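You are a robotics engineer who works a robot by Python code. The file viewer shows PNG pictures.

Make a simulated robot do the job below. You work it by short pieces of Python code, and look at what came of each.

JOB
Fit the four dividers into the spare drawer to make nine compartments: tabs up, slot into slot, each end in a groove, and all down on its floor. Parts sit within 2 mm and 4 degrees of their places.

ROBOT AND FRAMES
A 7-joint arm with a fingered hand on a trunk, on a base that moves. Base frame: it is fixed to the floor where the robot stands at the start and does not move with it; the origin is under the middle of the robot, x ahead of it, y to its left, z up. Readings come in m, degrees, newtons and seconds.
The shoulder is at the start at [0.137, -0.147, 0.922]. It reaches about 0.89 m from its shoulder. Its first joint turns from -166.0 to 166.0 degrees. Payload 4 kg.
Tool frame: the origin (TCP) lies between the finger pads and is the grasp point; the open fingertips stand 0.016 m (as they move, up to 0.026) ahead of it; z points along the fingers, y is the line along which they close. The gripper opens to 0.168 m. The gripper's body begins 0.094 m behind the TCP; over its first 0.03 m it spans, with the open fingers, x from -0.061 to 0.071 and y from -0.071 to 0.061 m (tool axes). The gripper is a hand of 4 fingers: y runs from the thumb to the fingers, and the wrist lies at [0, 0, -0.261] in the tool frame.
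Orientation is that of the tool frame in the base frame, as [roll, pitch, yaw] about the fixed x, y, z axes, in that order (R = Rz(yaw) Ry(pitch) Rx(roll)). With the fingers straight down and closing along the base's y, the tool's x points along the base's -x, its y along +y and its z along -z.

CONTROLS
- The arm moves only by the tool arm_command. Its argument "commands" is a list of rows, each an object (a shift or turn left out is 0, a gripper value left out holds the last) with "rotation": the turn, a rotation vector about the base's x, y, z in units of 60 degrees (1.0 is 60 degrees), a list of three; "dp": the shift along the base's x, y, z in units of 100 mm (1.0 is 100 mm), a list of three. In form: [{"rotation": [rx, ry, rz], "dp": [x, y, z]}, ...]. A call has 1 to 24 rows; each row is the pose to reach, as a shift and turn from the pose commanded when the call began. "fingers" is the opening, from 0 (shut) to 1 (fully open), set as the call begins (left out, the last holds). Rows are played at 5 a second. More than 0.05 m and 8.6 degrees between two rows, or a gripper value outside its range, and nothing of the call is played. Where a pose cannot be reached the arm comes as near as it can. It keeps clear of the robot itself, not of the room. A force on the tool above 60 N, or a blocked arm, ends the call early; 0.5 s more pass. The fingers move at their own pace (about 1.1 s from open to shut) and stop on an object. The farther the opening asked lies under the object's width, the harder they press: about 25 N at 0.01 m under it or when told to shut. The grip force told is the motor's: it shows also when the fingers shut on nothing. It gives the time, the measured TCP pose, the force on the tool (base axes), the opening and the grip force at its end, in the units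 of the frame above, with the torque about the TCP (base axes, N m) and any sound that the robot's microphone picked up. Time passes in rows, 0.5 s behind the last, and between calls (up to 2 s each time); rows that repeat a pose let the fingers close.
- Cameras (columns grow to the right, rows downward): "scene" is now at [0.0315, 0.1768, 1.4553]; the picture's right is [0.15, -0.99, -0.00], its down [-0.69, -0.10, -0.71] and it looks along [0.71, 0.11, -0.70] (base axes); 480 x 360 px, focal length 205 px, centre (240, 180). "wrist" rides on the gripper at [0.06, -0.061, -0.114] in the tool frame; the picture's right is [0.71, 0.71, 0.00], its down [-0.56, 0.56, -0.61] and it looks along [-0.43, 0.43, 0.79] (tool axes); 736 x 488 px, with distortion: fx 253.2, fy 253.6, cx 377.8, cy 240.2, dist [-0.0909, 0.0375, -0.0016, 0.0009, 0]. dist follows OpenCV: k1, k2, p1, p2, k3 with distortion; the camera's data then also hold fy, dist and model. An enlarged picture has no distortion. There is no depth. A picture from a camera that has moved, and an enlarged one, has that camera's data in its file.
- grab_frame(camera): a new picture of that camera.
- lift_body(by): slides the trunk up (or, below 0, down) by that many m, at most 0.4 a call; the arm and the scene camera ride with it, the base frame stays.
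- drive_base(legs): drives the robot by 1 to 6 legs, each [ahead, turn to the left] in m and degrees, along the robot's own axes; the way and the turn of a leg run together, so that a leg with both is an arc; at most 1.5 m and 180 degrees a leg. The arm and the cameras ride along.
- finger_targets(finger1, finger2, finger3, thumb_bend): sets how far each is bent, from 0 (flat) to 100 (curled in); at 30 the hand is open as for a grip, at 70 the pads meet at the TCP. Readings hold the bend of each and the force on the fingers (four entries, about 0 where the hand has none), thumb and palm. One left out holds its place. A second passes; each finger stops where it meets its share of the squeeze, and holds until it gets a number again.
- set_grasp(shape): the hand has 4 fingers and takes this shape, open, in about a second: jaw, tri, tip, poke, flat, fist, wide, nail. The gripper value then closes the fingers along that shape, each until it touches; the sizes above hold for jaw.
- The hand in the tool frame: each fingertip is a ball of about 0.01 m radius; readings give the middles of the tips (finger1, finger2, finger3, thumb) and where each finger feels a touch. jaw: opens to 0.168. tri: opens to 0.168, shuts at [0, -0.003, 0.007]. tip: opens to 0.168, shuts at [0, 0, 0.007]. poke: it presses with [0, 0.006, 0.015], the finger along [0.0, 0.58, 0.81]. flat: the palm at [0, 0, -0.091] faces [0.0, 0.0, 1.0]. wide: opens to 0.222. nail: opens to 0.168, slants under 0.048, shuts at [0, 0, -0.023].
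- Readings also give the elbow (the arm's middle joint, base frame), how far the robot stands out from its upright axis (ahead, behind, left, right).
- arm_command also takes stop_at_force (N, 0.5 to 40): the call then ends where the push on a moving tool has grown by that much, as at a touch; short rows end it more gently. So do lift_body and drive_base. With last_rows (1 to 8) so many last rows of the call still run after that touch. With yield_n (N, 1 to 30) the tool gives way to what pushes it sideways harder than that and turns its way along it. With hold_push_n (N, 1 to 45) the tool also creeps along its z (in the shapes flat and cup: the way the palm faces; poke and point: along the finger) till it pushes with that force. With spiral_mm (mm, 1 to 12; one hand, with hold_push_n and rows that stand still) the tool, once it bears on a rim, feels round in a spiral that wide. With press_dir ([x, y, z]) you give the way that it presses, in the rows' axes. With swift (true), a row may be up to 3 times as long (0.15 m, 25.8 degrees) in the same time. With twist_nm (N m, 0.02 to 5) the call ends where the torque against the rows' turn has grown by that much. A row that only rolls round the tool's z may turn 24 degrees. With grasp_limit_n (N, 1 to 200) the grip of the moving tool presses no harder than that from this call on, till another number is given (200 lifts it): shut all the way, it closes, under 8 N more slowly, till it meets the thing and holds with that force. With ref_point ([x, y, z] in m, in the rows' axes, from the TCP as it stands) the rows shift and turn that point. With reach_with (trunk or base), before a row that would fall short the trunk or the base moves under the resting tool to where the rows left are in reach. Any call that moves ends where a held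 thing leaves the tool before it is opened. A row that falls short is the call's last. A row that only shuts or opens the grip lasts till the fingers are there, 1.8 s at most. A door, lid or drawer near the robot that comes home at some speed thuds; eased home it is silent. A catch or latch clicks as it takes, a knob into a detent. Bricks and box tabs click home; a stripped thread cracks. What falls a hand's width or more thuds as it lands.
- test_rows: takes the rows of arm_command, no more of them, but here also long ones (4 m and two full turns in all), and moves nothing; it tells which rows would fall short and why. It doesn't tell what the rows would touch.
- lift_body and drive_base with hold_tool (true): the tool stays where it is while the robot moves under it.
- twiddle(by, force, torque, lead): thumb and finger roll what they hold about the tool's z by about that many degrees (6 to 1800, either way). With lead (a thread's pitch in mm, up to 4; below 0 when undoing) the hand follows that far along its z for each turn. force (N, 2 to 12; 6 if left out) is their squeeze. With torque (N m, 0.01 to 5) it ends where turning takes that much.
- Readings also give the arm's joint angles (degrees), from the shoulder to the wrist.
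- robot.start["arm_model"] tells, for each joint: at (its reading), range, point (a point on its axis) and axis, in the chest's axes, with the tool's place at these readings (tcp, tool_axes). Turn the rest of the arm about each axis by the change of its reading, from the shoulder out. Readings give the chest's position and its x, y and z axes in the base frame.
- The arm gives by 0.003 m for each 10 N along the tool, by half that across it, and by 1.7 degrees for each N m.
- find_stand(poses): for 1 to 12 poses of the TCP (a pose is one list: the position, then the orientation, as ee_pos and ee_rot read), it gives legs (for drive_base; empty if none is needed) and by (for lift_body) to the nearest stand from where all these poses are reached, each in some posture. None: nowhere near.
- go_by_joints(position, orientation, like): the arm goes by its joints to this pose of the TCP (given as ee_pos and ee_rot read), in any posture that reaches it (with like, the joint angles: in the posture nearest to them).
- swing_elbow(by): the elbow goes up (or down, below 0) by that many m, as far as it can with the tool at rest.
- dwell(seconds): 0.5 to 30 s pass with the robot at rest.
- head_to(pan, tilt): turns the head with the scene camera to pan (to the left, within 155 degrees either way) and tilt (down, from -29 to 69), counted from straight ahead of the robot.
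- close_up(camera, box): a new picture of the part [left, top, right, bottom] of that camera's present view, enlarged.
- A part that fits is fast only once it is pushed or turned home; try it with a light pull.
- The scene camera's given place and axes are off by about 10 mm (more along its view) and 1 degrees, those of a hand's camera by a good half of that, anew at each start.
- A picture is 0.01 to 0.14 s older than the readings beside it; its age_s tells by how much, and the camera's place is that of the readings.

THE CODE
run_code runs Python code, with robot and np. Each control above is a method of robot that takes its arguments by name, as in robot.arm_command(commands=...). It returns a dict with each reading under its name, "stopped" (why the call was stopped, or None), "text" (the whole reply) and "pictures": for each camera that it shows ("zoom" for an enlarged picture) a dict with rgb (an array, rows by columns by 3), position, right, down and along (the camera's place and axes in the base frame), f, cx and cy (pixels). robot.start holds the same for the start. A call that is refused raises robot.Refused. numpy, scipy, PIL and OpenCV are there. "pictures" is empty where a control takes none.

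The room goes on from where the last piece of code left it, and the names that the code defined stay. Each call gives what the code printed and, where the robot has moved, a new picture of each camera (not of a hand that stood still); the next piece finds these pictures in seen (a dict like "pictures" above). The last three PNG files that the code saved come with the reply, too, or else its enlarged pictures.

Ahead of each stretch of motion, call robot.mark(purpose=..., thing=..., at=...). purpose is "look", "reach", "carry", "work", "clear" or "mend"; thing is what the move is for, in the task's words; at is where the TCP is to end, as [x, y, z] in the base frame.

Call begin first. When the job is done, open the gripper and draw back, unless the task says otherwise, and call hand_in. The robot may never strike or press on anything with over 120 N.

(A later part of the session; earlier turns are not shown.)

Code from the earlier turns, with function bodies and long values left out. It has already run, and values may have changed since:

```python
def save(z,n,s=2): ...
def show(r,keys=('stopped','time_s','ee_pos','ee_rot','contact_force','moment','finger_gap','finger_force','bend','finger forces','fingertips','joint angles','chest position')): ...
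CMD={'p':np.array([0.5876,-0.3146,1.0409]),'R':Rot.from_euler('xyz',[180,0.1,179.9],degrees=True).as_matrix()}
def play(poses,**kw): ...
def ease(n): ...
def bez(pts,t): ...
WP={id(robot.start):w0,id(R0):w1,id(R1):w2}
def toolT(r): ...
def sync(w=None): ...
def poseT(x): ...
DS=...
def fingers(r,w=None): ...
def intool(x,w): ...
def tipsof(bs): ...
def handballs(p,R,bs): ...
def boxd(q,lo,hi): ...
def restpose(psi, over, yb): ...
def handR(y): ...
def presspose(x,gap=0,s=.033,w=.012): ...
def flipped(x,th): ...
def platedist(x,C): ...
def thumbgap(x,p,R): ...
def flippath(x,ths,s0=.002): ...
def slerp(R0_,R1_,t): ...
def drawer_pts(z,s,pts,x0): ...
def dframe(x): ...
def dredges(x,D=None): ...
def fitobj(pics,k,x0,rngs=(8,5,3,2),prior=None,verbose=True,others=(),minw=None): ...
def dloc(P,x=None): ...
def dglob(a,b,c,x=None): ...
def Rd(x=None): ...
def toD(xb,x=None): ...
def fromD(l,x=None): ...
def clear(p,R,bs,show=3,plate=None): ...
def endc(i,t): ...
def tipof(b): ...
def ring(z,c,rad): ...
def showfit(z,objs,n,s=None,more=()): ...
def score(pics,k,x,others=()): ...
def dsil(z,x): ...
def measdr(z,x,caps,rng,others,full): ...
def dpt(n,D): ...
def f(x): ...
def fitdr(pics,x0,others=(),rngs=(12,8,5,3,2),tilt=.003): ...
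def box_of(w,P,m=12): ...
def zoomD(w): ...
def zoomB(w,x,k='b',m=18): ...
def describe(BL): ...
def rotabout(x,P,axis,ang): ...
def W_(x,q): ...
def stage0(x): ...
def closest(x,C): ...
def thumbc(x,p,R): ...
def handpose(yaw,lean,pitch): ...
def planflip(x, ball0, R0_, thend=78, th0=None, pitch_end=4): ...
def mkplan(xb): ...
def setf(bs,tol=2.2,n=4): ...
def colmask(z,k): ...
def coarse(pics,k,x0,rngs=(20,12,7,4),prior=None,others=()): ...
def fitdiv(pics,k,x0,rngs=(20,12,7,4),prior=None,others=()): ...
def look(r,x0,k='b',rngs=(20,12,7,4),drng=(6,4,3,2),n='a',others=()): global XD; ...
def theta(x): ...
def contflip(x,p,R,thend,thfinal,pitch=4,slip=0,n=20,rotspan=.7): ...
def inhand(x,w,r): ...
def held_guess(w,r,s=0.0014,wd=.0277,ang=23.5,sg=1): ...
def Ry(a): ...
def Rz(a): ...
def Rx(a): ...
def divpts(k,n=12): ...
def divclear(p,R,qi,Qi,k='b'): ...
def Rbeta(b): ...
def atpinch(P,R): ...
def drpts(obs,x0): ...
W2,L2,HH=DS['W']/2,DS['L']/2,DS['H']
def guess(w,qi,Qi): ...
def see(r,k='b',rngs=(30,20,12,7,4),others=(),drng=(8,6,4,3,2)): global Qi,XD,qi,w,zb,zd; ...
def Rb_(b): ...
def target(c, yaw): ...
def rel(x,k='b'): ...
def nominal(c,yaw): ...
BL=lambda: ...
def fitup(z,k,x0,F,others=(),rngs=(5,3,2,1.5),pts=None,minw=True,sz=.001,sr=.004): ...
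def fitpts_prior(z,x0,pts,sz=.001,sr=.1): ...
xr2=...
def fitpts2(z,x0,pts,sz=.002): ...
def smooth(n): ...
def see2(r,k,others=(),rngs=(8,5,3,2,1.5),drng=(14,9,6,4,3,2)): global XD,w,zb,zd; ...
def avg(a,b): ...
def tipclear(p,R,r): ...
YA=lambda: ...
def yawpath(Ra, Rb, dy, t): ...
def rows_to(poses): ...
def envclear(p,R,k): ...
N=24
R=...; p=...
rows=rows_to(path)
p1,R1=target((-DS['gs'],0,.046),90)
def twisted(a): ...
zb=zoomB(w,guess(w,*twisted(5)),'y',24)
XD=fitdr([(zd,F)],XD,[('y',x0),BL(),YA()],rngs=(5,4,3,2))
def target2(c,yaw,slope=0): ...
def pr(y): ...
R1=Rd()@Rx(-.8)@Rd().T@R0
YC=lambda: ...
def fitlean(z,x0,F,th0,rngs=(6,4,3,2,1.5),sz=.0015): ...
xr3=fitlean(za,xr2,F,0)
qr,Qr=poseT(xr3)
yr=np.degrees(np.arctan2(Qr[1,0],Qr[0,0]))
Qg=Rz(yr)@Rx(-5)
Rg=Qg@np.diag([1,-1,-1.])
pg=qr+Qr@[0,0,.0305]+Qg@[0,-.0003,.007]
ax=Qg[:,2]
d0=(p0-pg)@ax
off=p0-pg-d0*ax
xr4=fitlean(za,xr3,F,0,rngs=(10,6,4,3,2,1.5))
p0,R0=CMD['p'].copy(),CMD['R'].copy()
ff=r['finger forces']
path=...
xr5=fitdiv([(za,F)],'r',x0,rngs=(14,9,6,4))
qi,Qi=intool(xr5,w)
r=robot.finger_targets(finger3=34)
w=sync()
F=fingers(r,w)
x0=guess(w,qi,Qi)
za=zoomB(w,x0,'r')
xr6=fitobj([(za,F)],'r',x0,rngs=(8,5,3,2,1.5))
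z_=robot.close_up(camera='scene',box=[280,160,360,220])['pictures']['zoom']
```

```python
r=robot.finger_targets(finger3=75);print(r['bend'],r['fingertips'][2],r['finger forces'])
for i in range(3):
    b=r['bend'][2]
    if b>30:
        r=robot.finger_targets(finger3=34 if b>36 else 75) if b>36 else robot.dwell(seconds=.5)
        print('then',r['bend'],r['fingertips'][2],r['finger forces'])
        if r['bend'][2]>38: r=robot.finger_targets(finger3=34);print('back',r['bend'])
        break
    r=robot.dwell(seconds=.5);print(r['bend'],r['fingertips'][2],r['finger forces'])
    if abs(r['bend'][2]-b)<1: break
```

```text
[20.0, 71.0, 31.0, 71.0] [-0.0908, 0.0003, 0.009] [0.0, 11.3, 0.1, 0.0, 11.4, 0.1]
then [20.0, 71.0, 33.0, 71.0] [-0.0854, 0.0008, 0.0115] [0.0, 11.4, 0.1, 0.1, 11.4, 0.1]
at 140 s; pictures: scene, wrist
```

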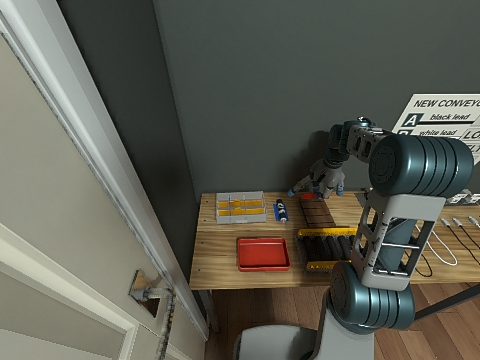

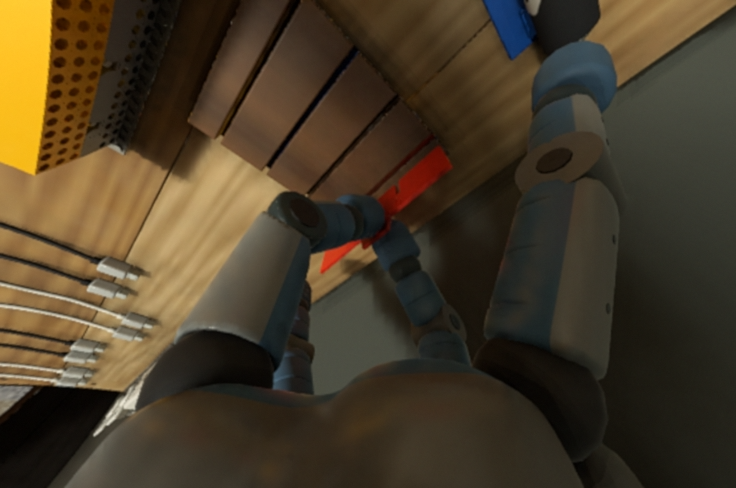

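```python
T=robot.test_rows(commands=[{'dp':[0,0,0]}])['text'];print(T)
tips=np.array(eval(T.split('(base frame):')[1].strip()));p,R=toolT(r);print((tips-p)@R)
r3=-((tips-p)@R)[2,0]
w=sync();qi,Qi=avg((qi,Qi),intool(xr6,w));p0,R0=CMD['p'].copy(),CMD['R'].copy()
p1,R1=target2((-.0008,DS['g2'],.052),180,2.5)
N=23;path=[]
for t,u in zip(smooth(N),np.arange(1,N+1)/N):
    v=np.clip((u-.15)/.8,0,1);v=.35*v+.65*v*v*(3-2*v)
    path.append((bez([p0,p0+[-.012,0,.06],[.735,.08,.915],p1+[0,-.05,.028],p1],t),yawpath(R0,R1,90,v)))
def envclear2(p,R,k):
    P=p+(qi+divpts(k)@Qi.T)@R.T;bx=lambda P,a,b:np.linalg.norm(np.maximum(np.maximum(np.array(a)-P,P-np.array(b)),0),axis=1).min()
    return min((round(float(bx(P,[.68,.075,.8],[.80,.13,.836]))*1000,1),'roller'),(round(float(bx(dloc(P),[-W2,-L2,0],[W2,L2,HH]))*1000,1),'drawer'))
for p,R in path[::2]: print(p,envclear2(p,R,'r'),clear(p,R,[20,70,33,70],1))
print(clear(*target((0,DS['g2'],.0025),180),[20,70,34,70],5))
rows=rows_to(path);T=robot.test_rows(commands=rows)['text'];print(T[:30])
if T.startswith('every') and .08<r3<.093 and min(clear(p,R,[20,70,33,70],1)[0][1] for p,R in path)>5:
    robot.mark(purpose='carry',thing='red short divider to the right-hand grooves',at=p1.tolist())
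    r=play(path);show(r,('stopped','bend','fingertips','finger forces','contact_force'))
    xr7=see2(r,'r',[BL,YA,YC],drng=(6,4,3,2))
```

```text
every row is in reach
fingertips at the last pose, as now bent (base frame): [[0.786, 0.076, 0.871], [0.817, -0.025, 0.867], [0.829, -0.11, 0.861], [0.803, -0.028, 0.866]]
Traceback (most recent call last):
  File "code111", line 2, in <module>
    tips=np.array(eval(T.split('(base frame):')[1].strip()));p,R=toolT(r);print((tips-p)@R)
                                                                 ~~~~~^^^
  File "code18", line 7, in toolT
    def toolT(r): return toolC(WP[id(r)] if id(r) in WP else r['pictures']['wrist'])
                                                             ~~~~~~~~~~~~~^^^^^^^^^
KeyError: 'wrist'
at 140 s; pictures: scene, wrist
```

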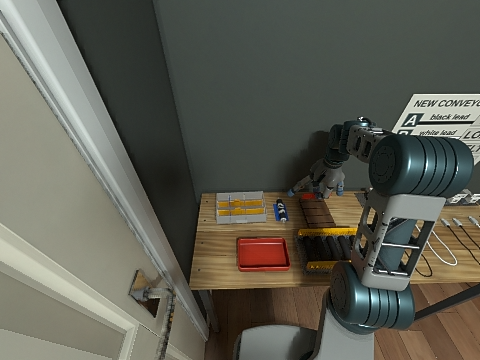

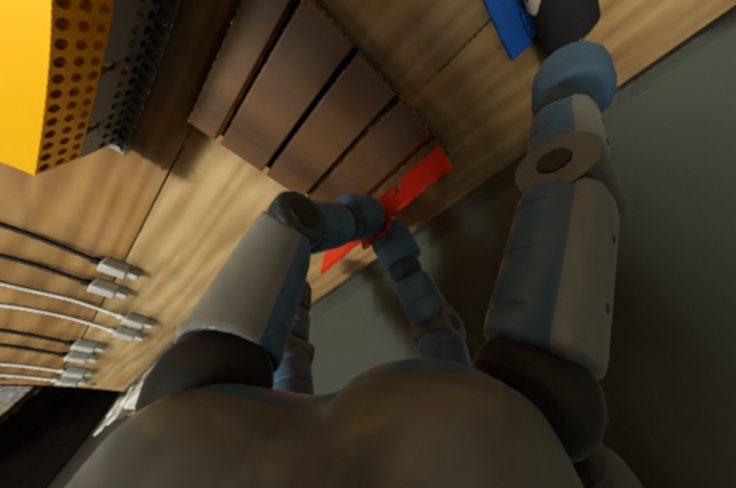

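```python
r=robot.dwell(seconds=.5);print(r['bend'],r['fingertips'],r['finger forces']);r3=-r['fingertips'][2][0]
w=sync();qi,Qi=avg((qi,Qi),intool(xr6,w));p0,R0=CMD['p'].copy(),CMD['R'].copy()
p1,R1=target2((-.0008,DS['g2'],.052),180,2.5)
N=23;path=[]
for t,u in zip(smooth(N),np.arange(1,N+1)/N):
    v=np.clip((u-.15)/.8,0,1);v=.35*v+.65*v*v*(3-2*v)
    path.append((bez([p0,p0+[-.012,0,.06],[.735,.08,.915],p1+[0,-.05,.028],p1],t),yawpath(R0,R1,90,v)))
def envclear2(p,R,k):
    P=p+(qi+divpts(k)@Qi.T)@R.T;bx=lambda P,a,b:np.linalg.norm(np.maximum(np.maximum(np.array(a)-P,P-np.array(b)),0),axis=1).min()
    return min((round(float(bx(P,[.68,.075,.8],[.80,.13,.836]))*1000,1),'roller'),(round(float(bx(dloc(P),[-W2,-L2,0],[W2,L2,HH]))*1000,1),'drawer'))
for p,R in path[::2]: print(p,envclear2(p,R,'r'),clear(p,R,[20,70,33,70],1))
print(clear(*target((0,DS['g2'],.0025),180),[20,70,34,70],5))
rows=rows_to(path);T=robot.test_rows(commands=rows)['text'];print(T[:30])
if T.startswith('every') and .082<r3<.093 and min(clear(p,R,[20,70,33,70],1)[0][1] for p,R in path)>5:
    robot.mark(purpose='carry',thing='red short divider to the right-hand grooves',at=p1.tolist())
    r=play(path);show(r,('stopped','bend','fingertips','finger forces','contact_force'))
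    xr7=see2(r,'r',[BL,YA,YC],drng=(6,4,3,2))
```

```text
[20.0, 71.0, 33.0, 71.0] [[0.105, 0.0, 0.0011], [-0.0001, 0.0085, 0.0056], [-0.0854, 0.0008, 0.0115], [-0.0003, -0.0068, 0.006]] [0.0, 11.4, 0.0, 0.0, 11.4, 0.1]
tool [ 0.8084 -0.0266  0.8719] [174.85   0.35 102.54]
[ 0.8077 -0.0265  0.8749] (48.5, 'roller') [((3, 'rack'), np.float64(7.7))]
[ 0.8043 -0.0242  0.8853] (48.1, 'roller') [((3, 'rack'), np.float64(18.1))]
[ 0.7969 -0.0151  0.8975] (46.0, 'roller') [((3, 'rack'), np.float64(30.3))]
[0.7855 0.0042 0.9076] (41.1, 'roller') [((3, 'rack'), np.float64(40.5))]
[0.7715 0.0348 0.9138] (41.2, 'roller') [((2, 'rack'), np.float64(50.3))]
[0.7575 0.074  0.9159] (42.4, 'roller') [((2, 'wall'), np.float64(53.7))]
[0.7461 0.117  0.9147] (36.1, 'drawer') [((2, 'wall'), np.float64(42.1))]
[0.7386 0.1582 0.9111] (29.9, 'drawer') [((2, 'wall'), np.float64(30.7))]
[0.7347 0.1929 0.9059] (22.5, 'drawer') [((2, 'wall'), np.float64(21.2))]
[0.7334 0.2183 0.8998] (16.1, 'drawer') [((2, 'wall'), np.float64(14.8))]
[0.7331 0.2341 0.8941] (10.1, 'drawer') [((2, 'wall'), np.float64(11.6))]
[0.733  0.2414 0.8904] (6.4, 'drawer') [((2, 'wall'), np.float64(10.3))]
[((2, 'wall'), np.float64(12.9)), ((2, 'back'), np.float64(15.3)), ((3, 'floor'), np.float64(16.8)), ((1, 'floor'), np.float64(18.1)), ((0, 'tray'), np.float64(18.5))]
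every row is in reach
fingerti
stopped None
bend [20.0, 71.0, 33.0, 71.0]
fingertips [[0.105, 0.0, 0.0011], [-0.0001, 0.0085, 0.0056], [-0.0854, 0.0008, 0.0115], [-0.0003, -0.0068, 0.006]]
finger forces [0.0, 11.4, 0.0, 0.1, 11.4, 0.0]
contact_force [0.0, -0.2, -0.1]
EXTRA ['touch: [-, [0.0, 0.0023, 0.006], -, [-0.0004, -0.0009, 0.0062]]', "joints allow a turn about the tool's z of: [250.0, -110.0]"]
tool [0.7325 0.241  0.8906] [ 179.07   -2.07 -167.26]
fit r [(132, 0.14)] sd [0.0002 0.0002 0.0005 0.0091 0.0038 0.0034]
drawer [(150, 0.11)] [ 0.7292  0.2579  0.2249 -0.0004 -0.0004  0.003 ] 12.88
pinch point on divider [ 0.0009 -0.0004  0.0317] | length axis in tool [ 1.     -0.0007 -0.008 ] normal in tool [-0.0007 -1.     -0.0028]
ends bottom [-55.9  -16.14  54.79] [ 53.22 -16.32  50.29] top [-54.68 -16.54  84.32] [ 54.44 -16.72  79.82] | slope 2.36 roll -0.76
ends bottom [-56.09 -16.52  55.17] [ 53.   -16.43  50.04] top [-54.7  -16.71  84.7 ] [ 54.39 -16.63  79.57] | slope 2.69 roll -0.38
at 145 s; pictures: scene, wrist, b.png, a.png
```

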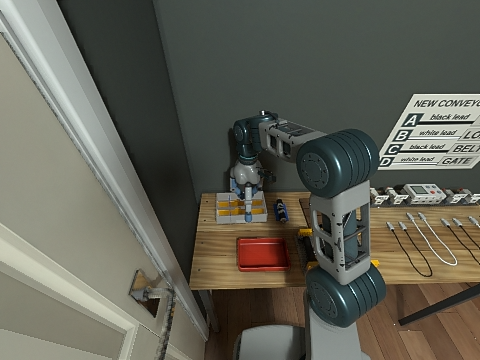

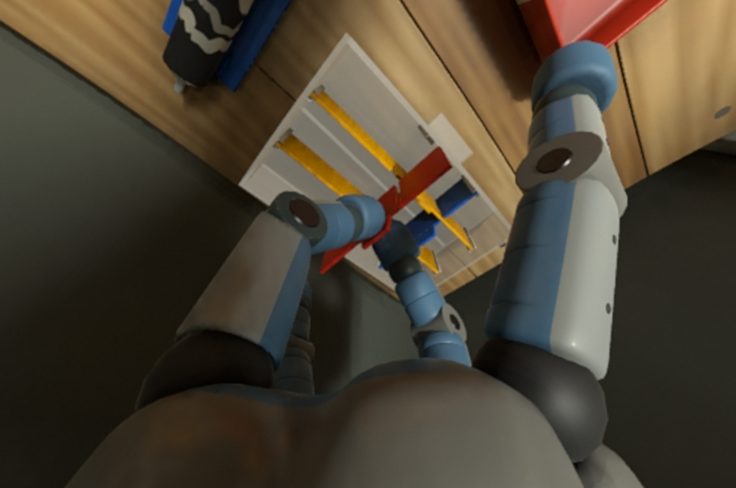

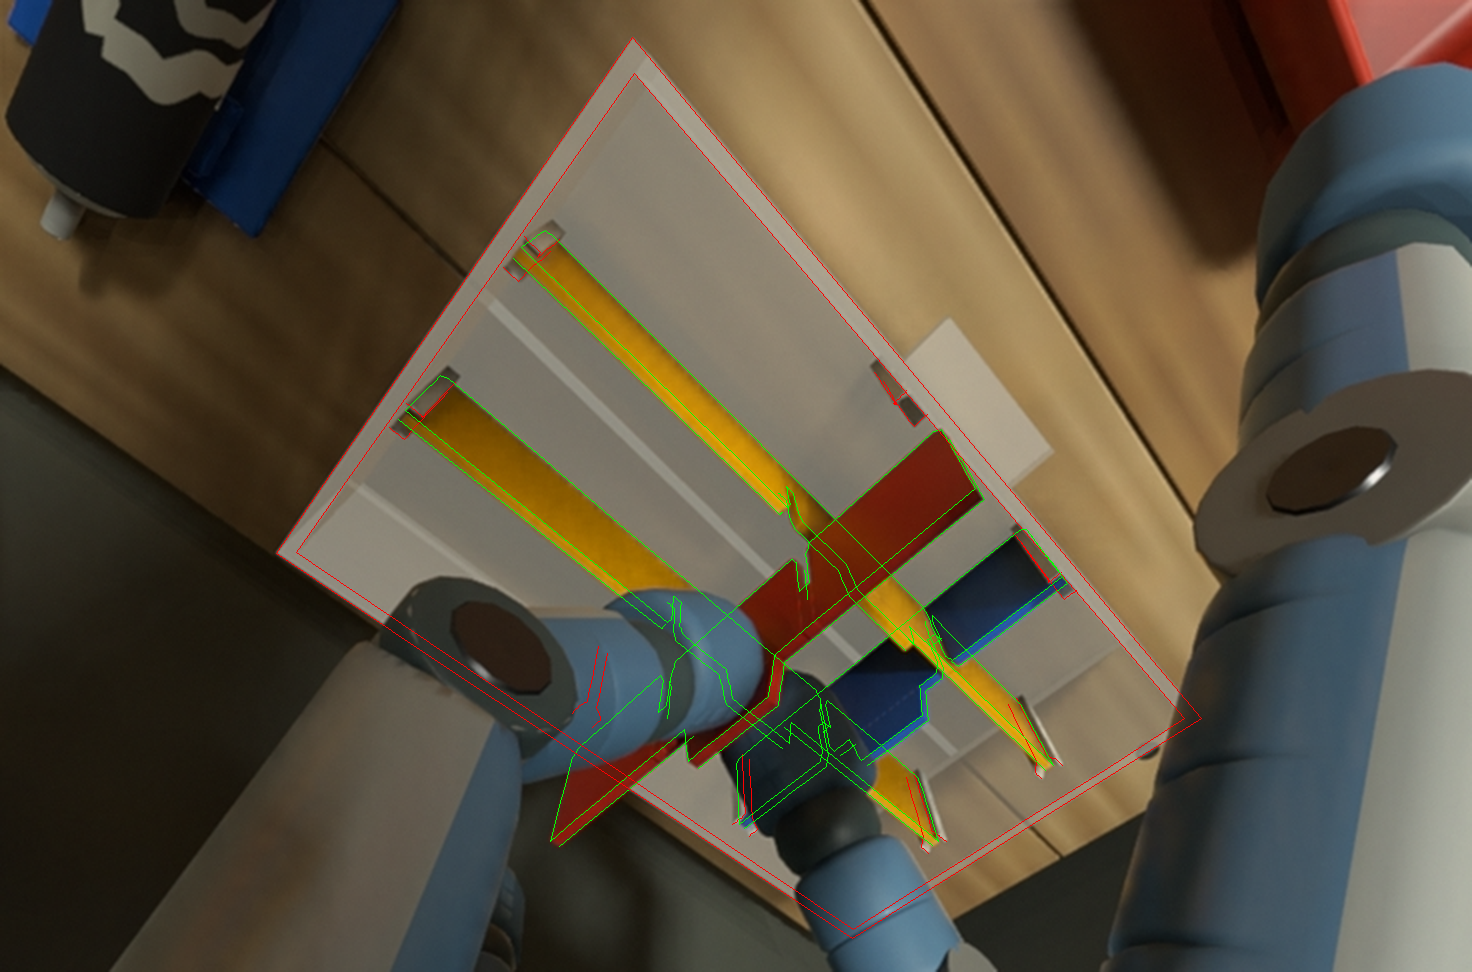

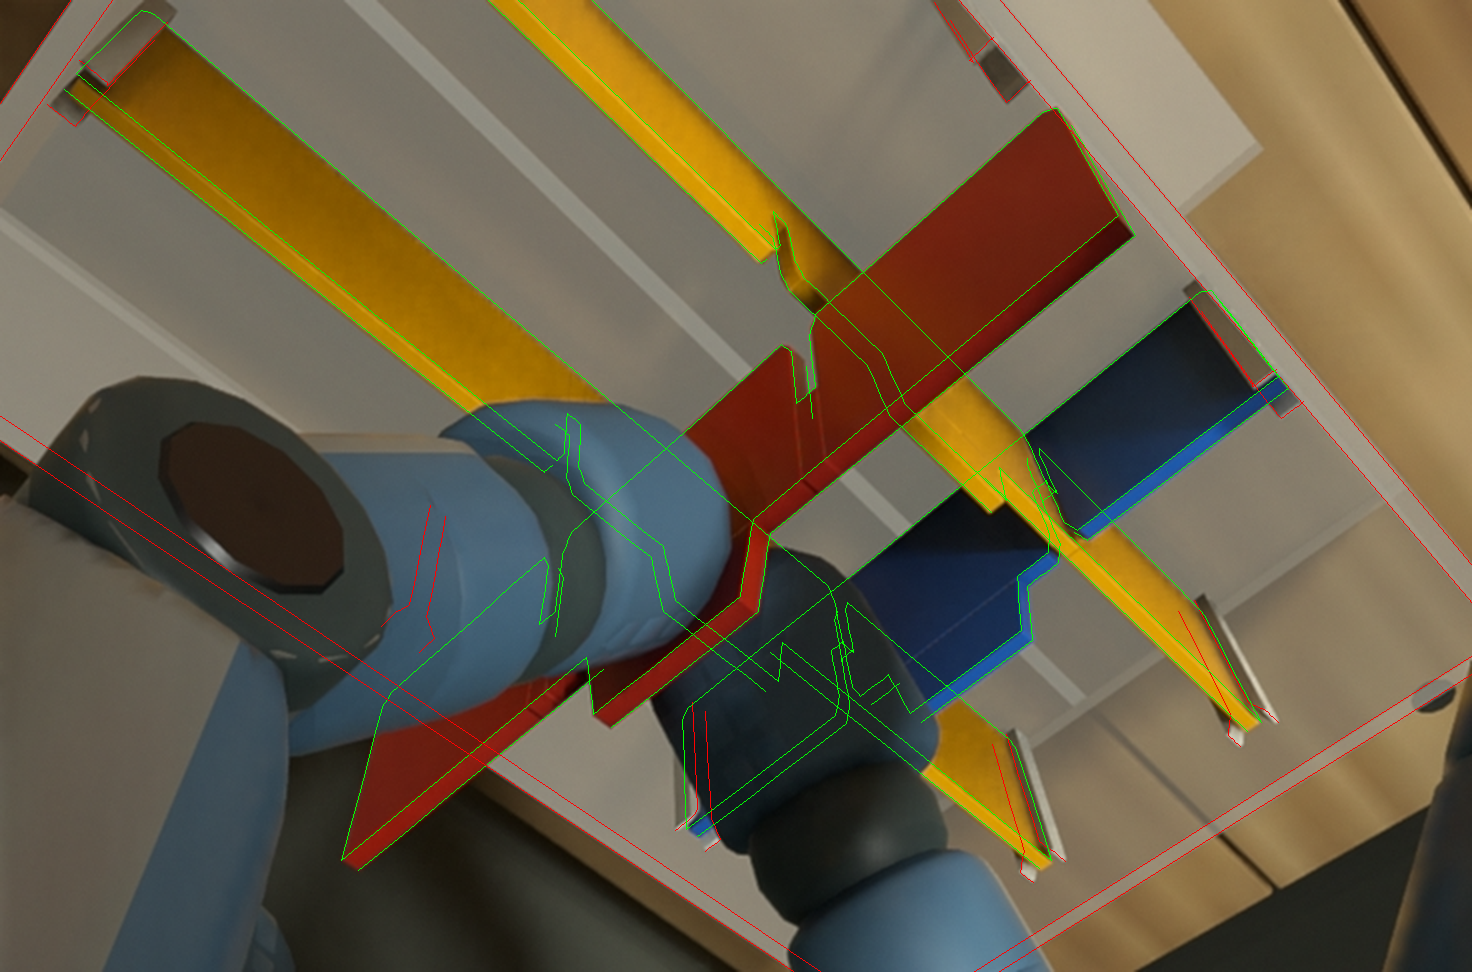

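```python
qi,Qi=avg((qi,Qi),intool(xr7,w));g2=DS['g2']
path=[target2((x_,g2,z_),180,2.5) for x_,z_ in ((-.0012,.0505),(-.001,.0475),(-.0008,.045),(-.0005,.0432),(0,.0425),(.0004,.0422))]
robot.mark(purpose='carry',thing='red short divider down into its grooves',at=target((0,g2,.0025),180)[0].tolist())
r=play(path,stop_at_force=3);show(r,('stopped','finger forces','contact_force'))
xr7=see2(r,'r',[BL,YA,YC],drng=(5,4,3,2))
```

```text
stopped None
finger forces [0.0, 11.4, 0.1, 0.0, 11.5, 0.1]
contact_force [-0.7, 0.0, 0.7]
EXTRA ['touch: [-, [0.0004, 0.0022, 0.0065], -, [0.0003, -0.001, 0.0059]]', "joints allow a turn about the tool's z of: [250.0, -110.0]"]
tool [0.7351 0.2421 0.8801] [ 179.6    -2.01 -167.33]
fit r [(131, 0.12)] sd [0.0002 0.0002 0.0005 0.0092 0.0039 0.0036]
drawer [(111, 0.14)] [ 0.7299  0.2579  0.224  -0.0001 -0.      0.0001] 12.83
pinch point on divider [ 0.0009 -0.0002  0.0321] | length axis in tool [ 0.9993 -0.0059 -0.0372] normal in tool [-0.0059 -1.     -0.0015]
ends bottom [-54.26 -15.88  45.3 ] [ 54.67 -15.52  37.44] top [-52.13 -16.04  74.79] [ 56.8  -15.68  66.92] | slope 4.13 roll -0.32
ends bottom [-53.56 -15.99  44.27] [ 55.54 -16.1   39.26] top [-52.21 -16.02  73.79] [ 56.89 -16.12  68.79] | slope 2.63 roll -0.05
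at 147 s; pictures: scene, wrist, b.png, a.png
```

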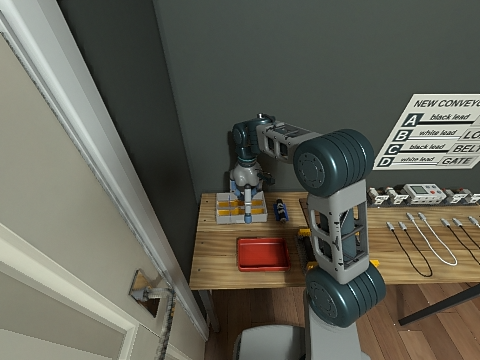

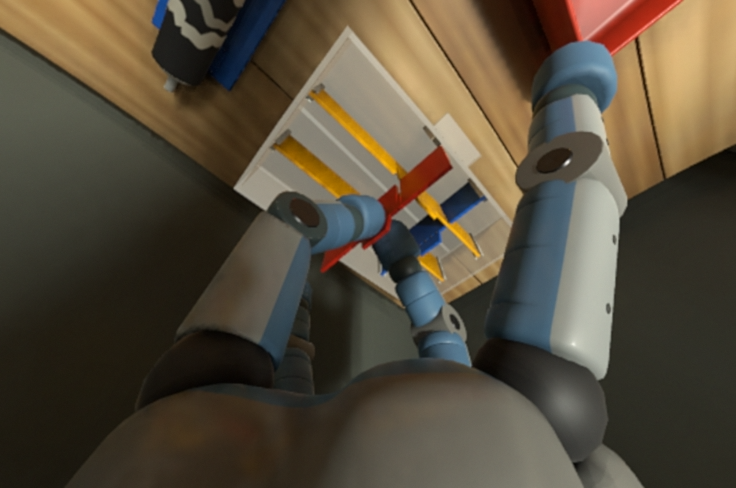

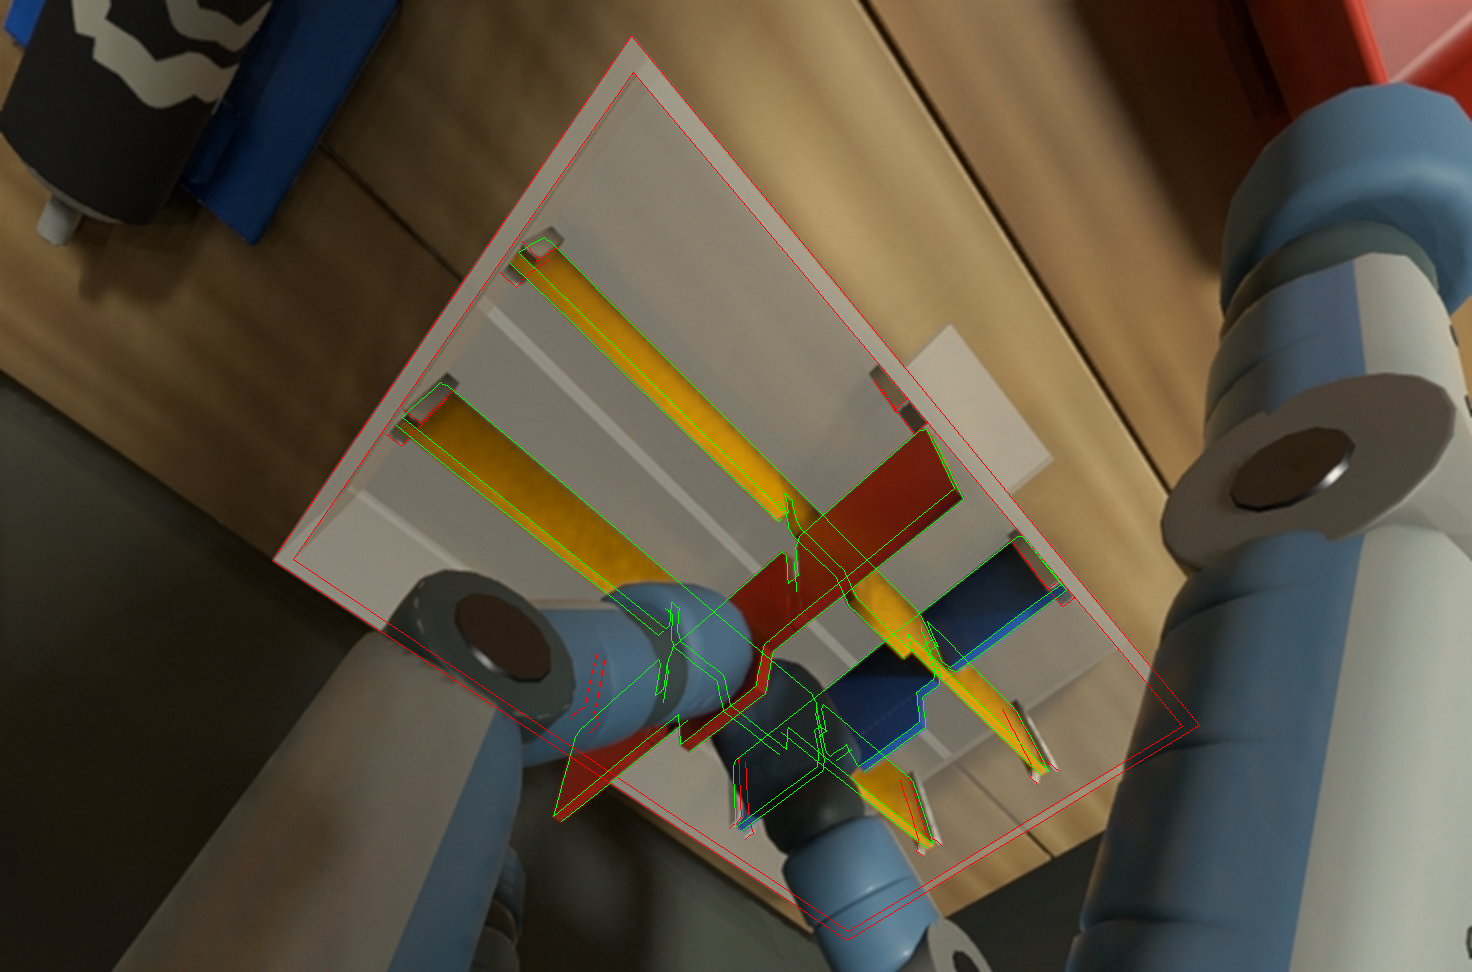

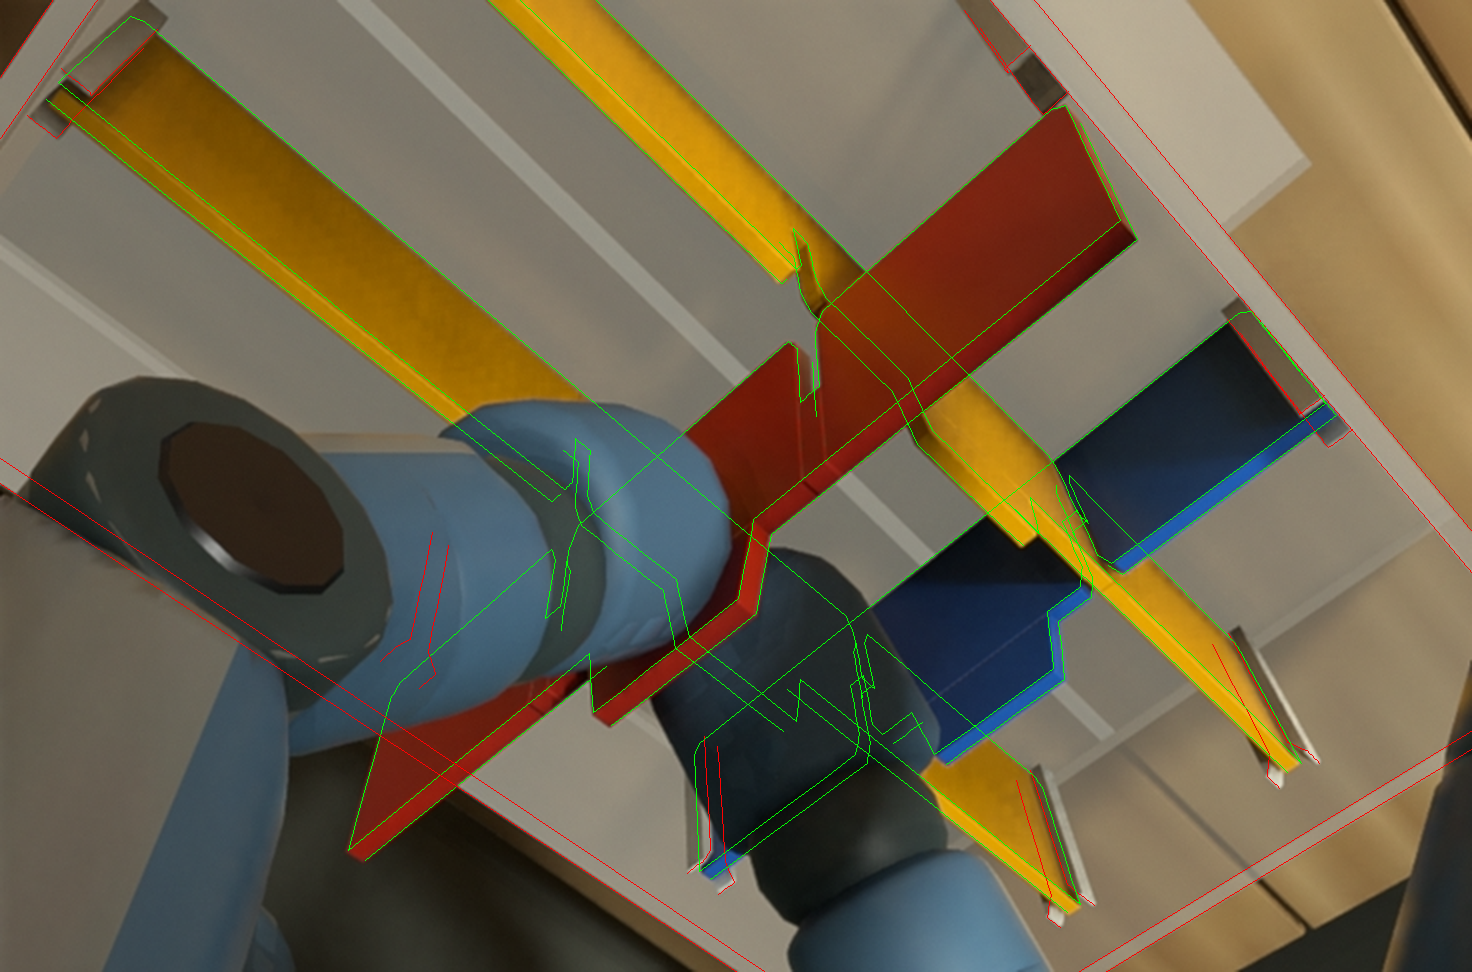

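```python
path=[target2((x_,g2,z_),180,s_) for x_,z_,s_ in ((.0009,.0402,2.3),(.0008,.038,1.7),(.0005,.0362,1.1),(.0002,.0342,.5),(0,.032,.1),(-.0001,.030,0),(-.0001,.027,0),(-.0001,.024,0))]
r=play(path,stop_at_force=3);show(r,('stopped','finger forces','contact_force'))
xr7=see2(r,'r',[BL,YA,YC],drng=(5,4,3,2))
```

```text
stopped None
finger forces [0.0, 11.3, 0.0, 0.0, 11.4, 0.1]
contact_force [1.3, 0.3, -0.6]
EXTRA ['touch: [-, [-0.0004, 0.0018, 0.0053], -, [0.0006, -0.0009, 0.0056]]', "joints allow a turn about the tool's z of: [250.0, -110.0]"]
tool [0.7315 0.2418 0.8622] [ 179.86    0.47 -166.9 ]
fit r [(126, 0.14)] sd [0.0002 0.0003 0.0007 0.0117 0.0048 0.0041]
drawer [(140, 0.14)] [ 0.7294  0.2577  0.2247 -0.0005 -0.0005  0.0005] 12.87
pinch point on divider [ 0.001  -0.0003  0.0319] | length axis in tool [0.9999 0.0102 0.0035] normal in tool [ 0.0103 -0.9999 -0.0094]
ends bottom [-54.51 -15.24  23.29] [ 54.7  -15.91  24.64] top [-54.87 -15.04  52.84] [ 54.34 -15.72  54.2 ] | slope -0.71 roll 0.37
ends bottom [-55.1  -15.89  24.31] [ 54.11 -15.24  24.09] top [-55.04 -15.78  53.87] [ 54.17 -15.14  53.65] | slope 0.12 roll 0.20
at 149 s; pictures: scene, wrist, b.png, a.png
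```

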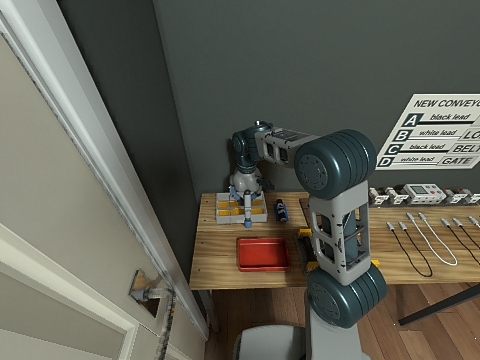

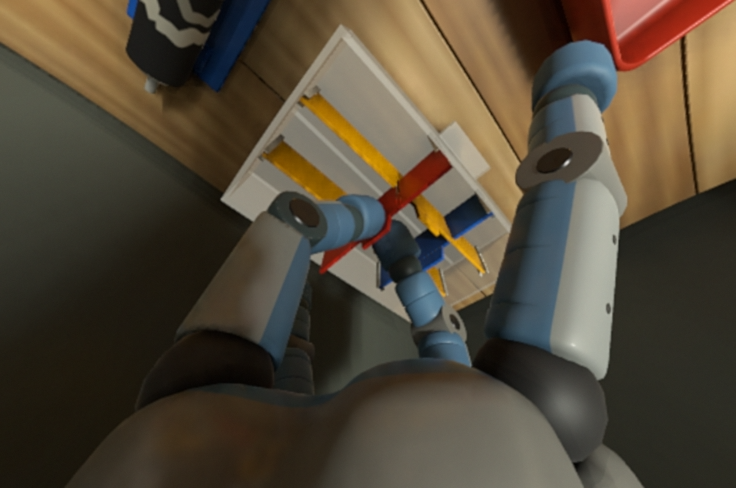

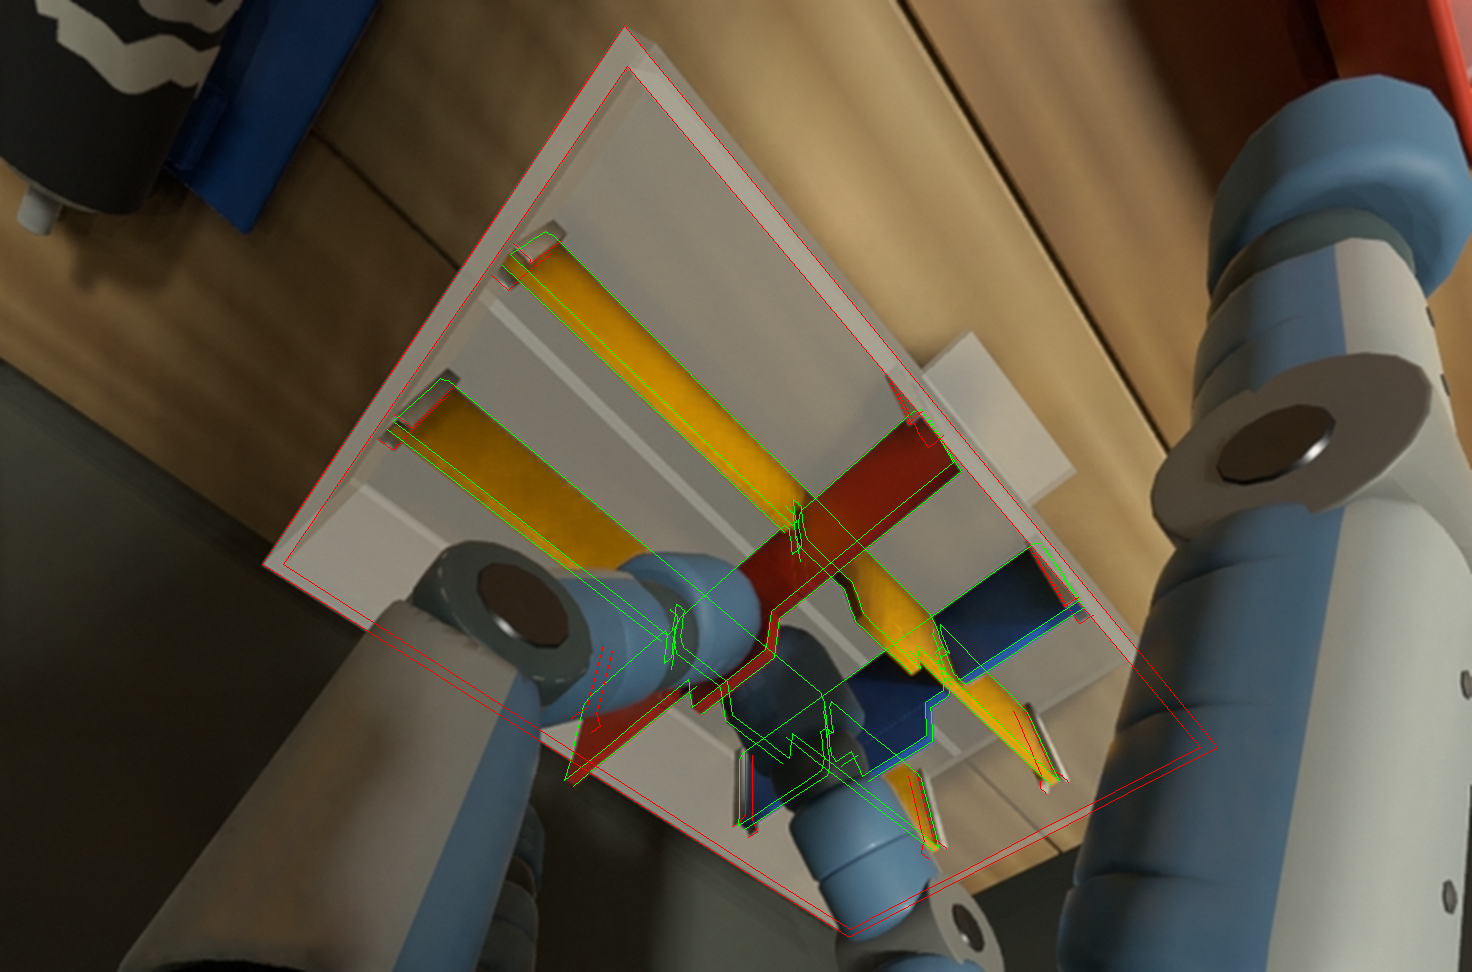

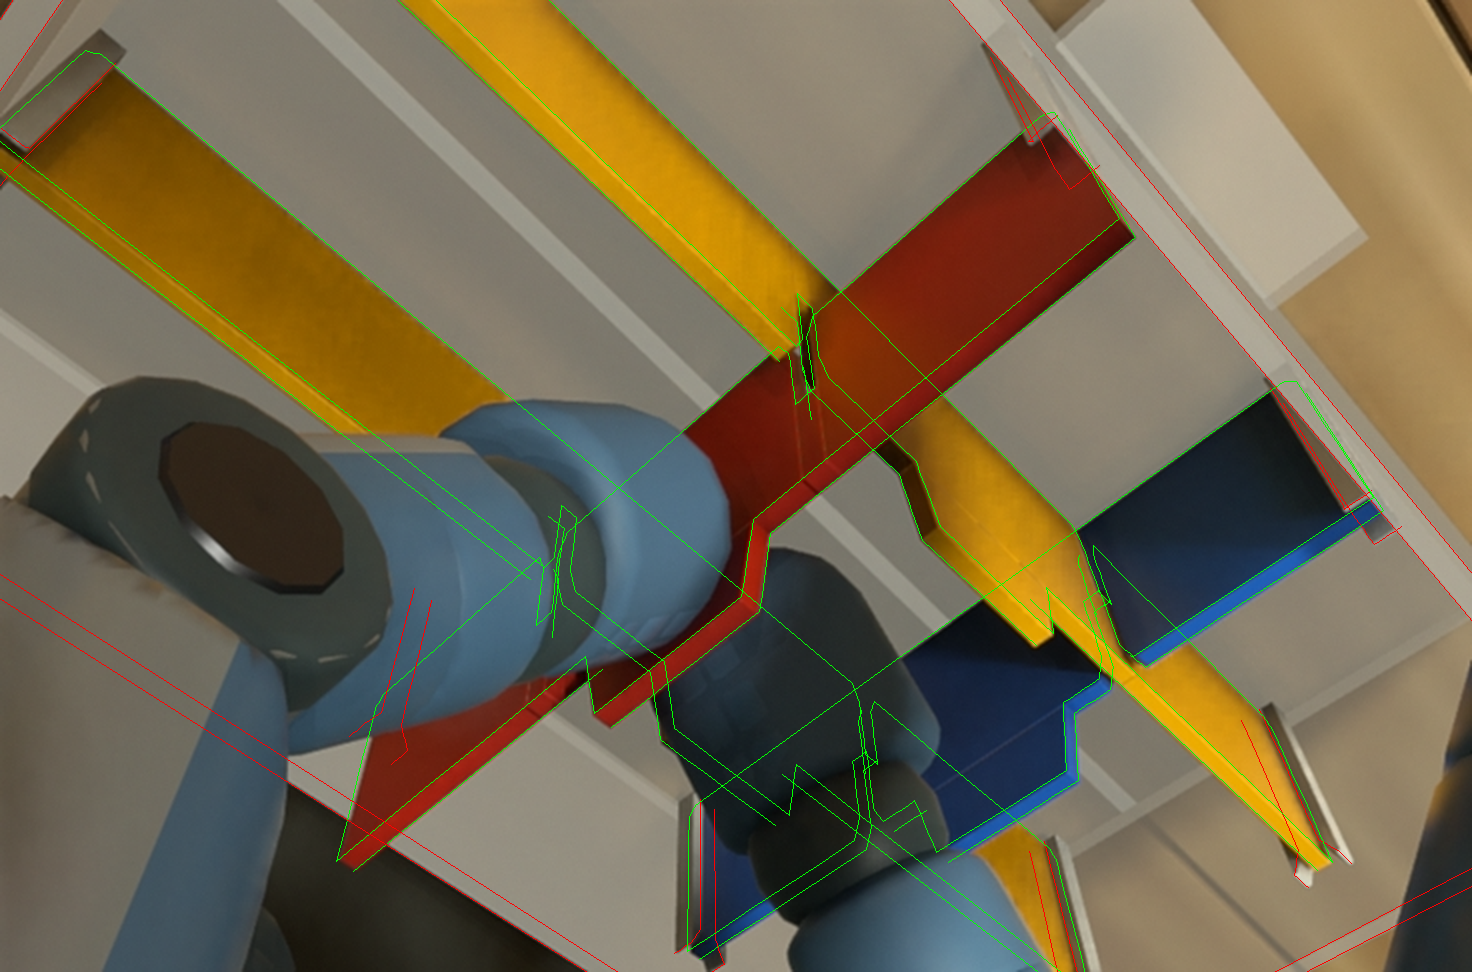

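```python
path=[target((-.0002,g2+.0001,z_),180) for z_ in (.021,.017,.013,.009,.0055,.0032,.002,.001)]
r=play(path,stop_at_force=4);show(r,('stopped','finger forces','contact_force'))
xr7=see2(r,'r',[BL,YA,YC],drng=(4,3,2,2))
RD=lambda:('r',nominal((0,g2,DS['tf']),180));showfit(zb,[RD(),('d',XD)],'c')
```

```text
stopped None
finger forces [0.1, 12.4, 0.0, 0.0, 12.3, 0.1]
contact_force [-0.2, 0.2, 2.1]
EXTRA ['touch: [-, [0.0001, 0.0027, 0.0056], -, [0.0, -0.0014, 0.0059]]', "joints allow a turn about the tool's z of: [250.0, -110.0]"]
tool [0.7319 0.2424 0.8404] [ 179.85    0.94 -167.43]
fit r [(123, 0.14)] sd [0.0002 0.0002 0.0006 0.0124 0.0044 0.0044]
drawer [(130, 0.13)] [ 0.7291  0.2588  0.2238 -0.0005 -0.0011  0.0017] 12.82
pinch point on divider [ 0.0011 -0.      0.0321] | length axis in tool [ 0.9996 -0.0073 -0.0274] normal in tool [-0.0074 -1.     -0.002 ]
ends bottom [-54.5  -15.94   2.51] [ 54.71 -15.62   1.49] top [-54.22 -15.97  32.06] [ 54.99 -15.65  31.05] | slope 0.53 roll -0.06
ends bottom [-54.22 -16.15   2.04] [ 54.99 -16.43   2.82] top [-54.44 -16.06  31.59] [ 54.78 -16.34  32.38] | slope -0.41 roll 0.17
at 151 s; pictures: scene, wrist, b.png, a.png, c.png
```

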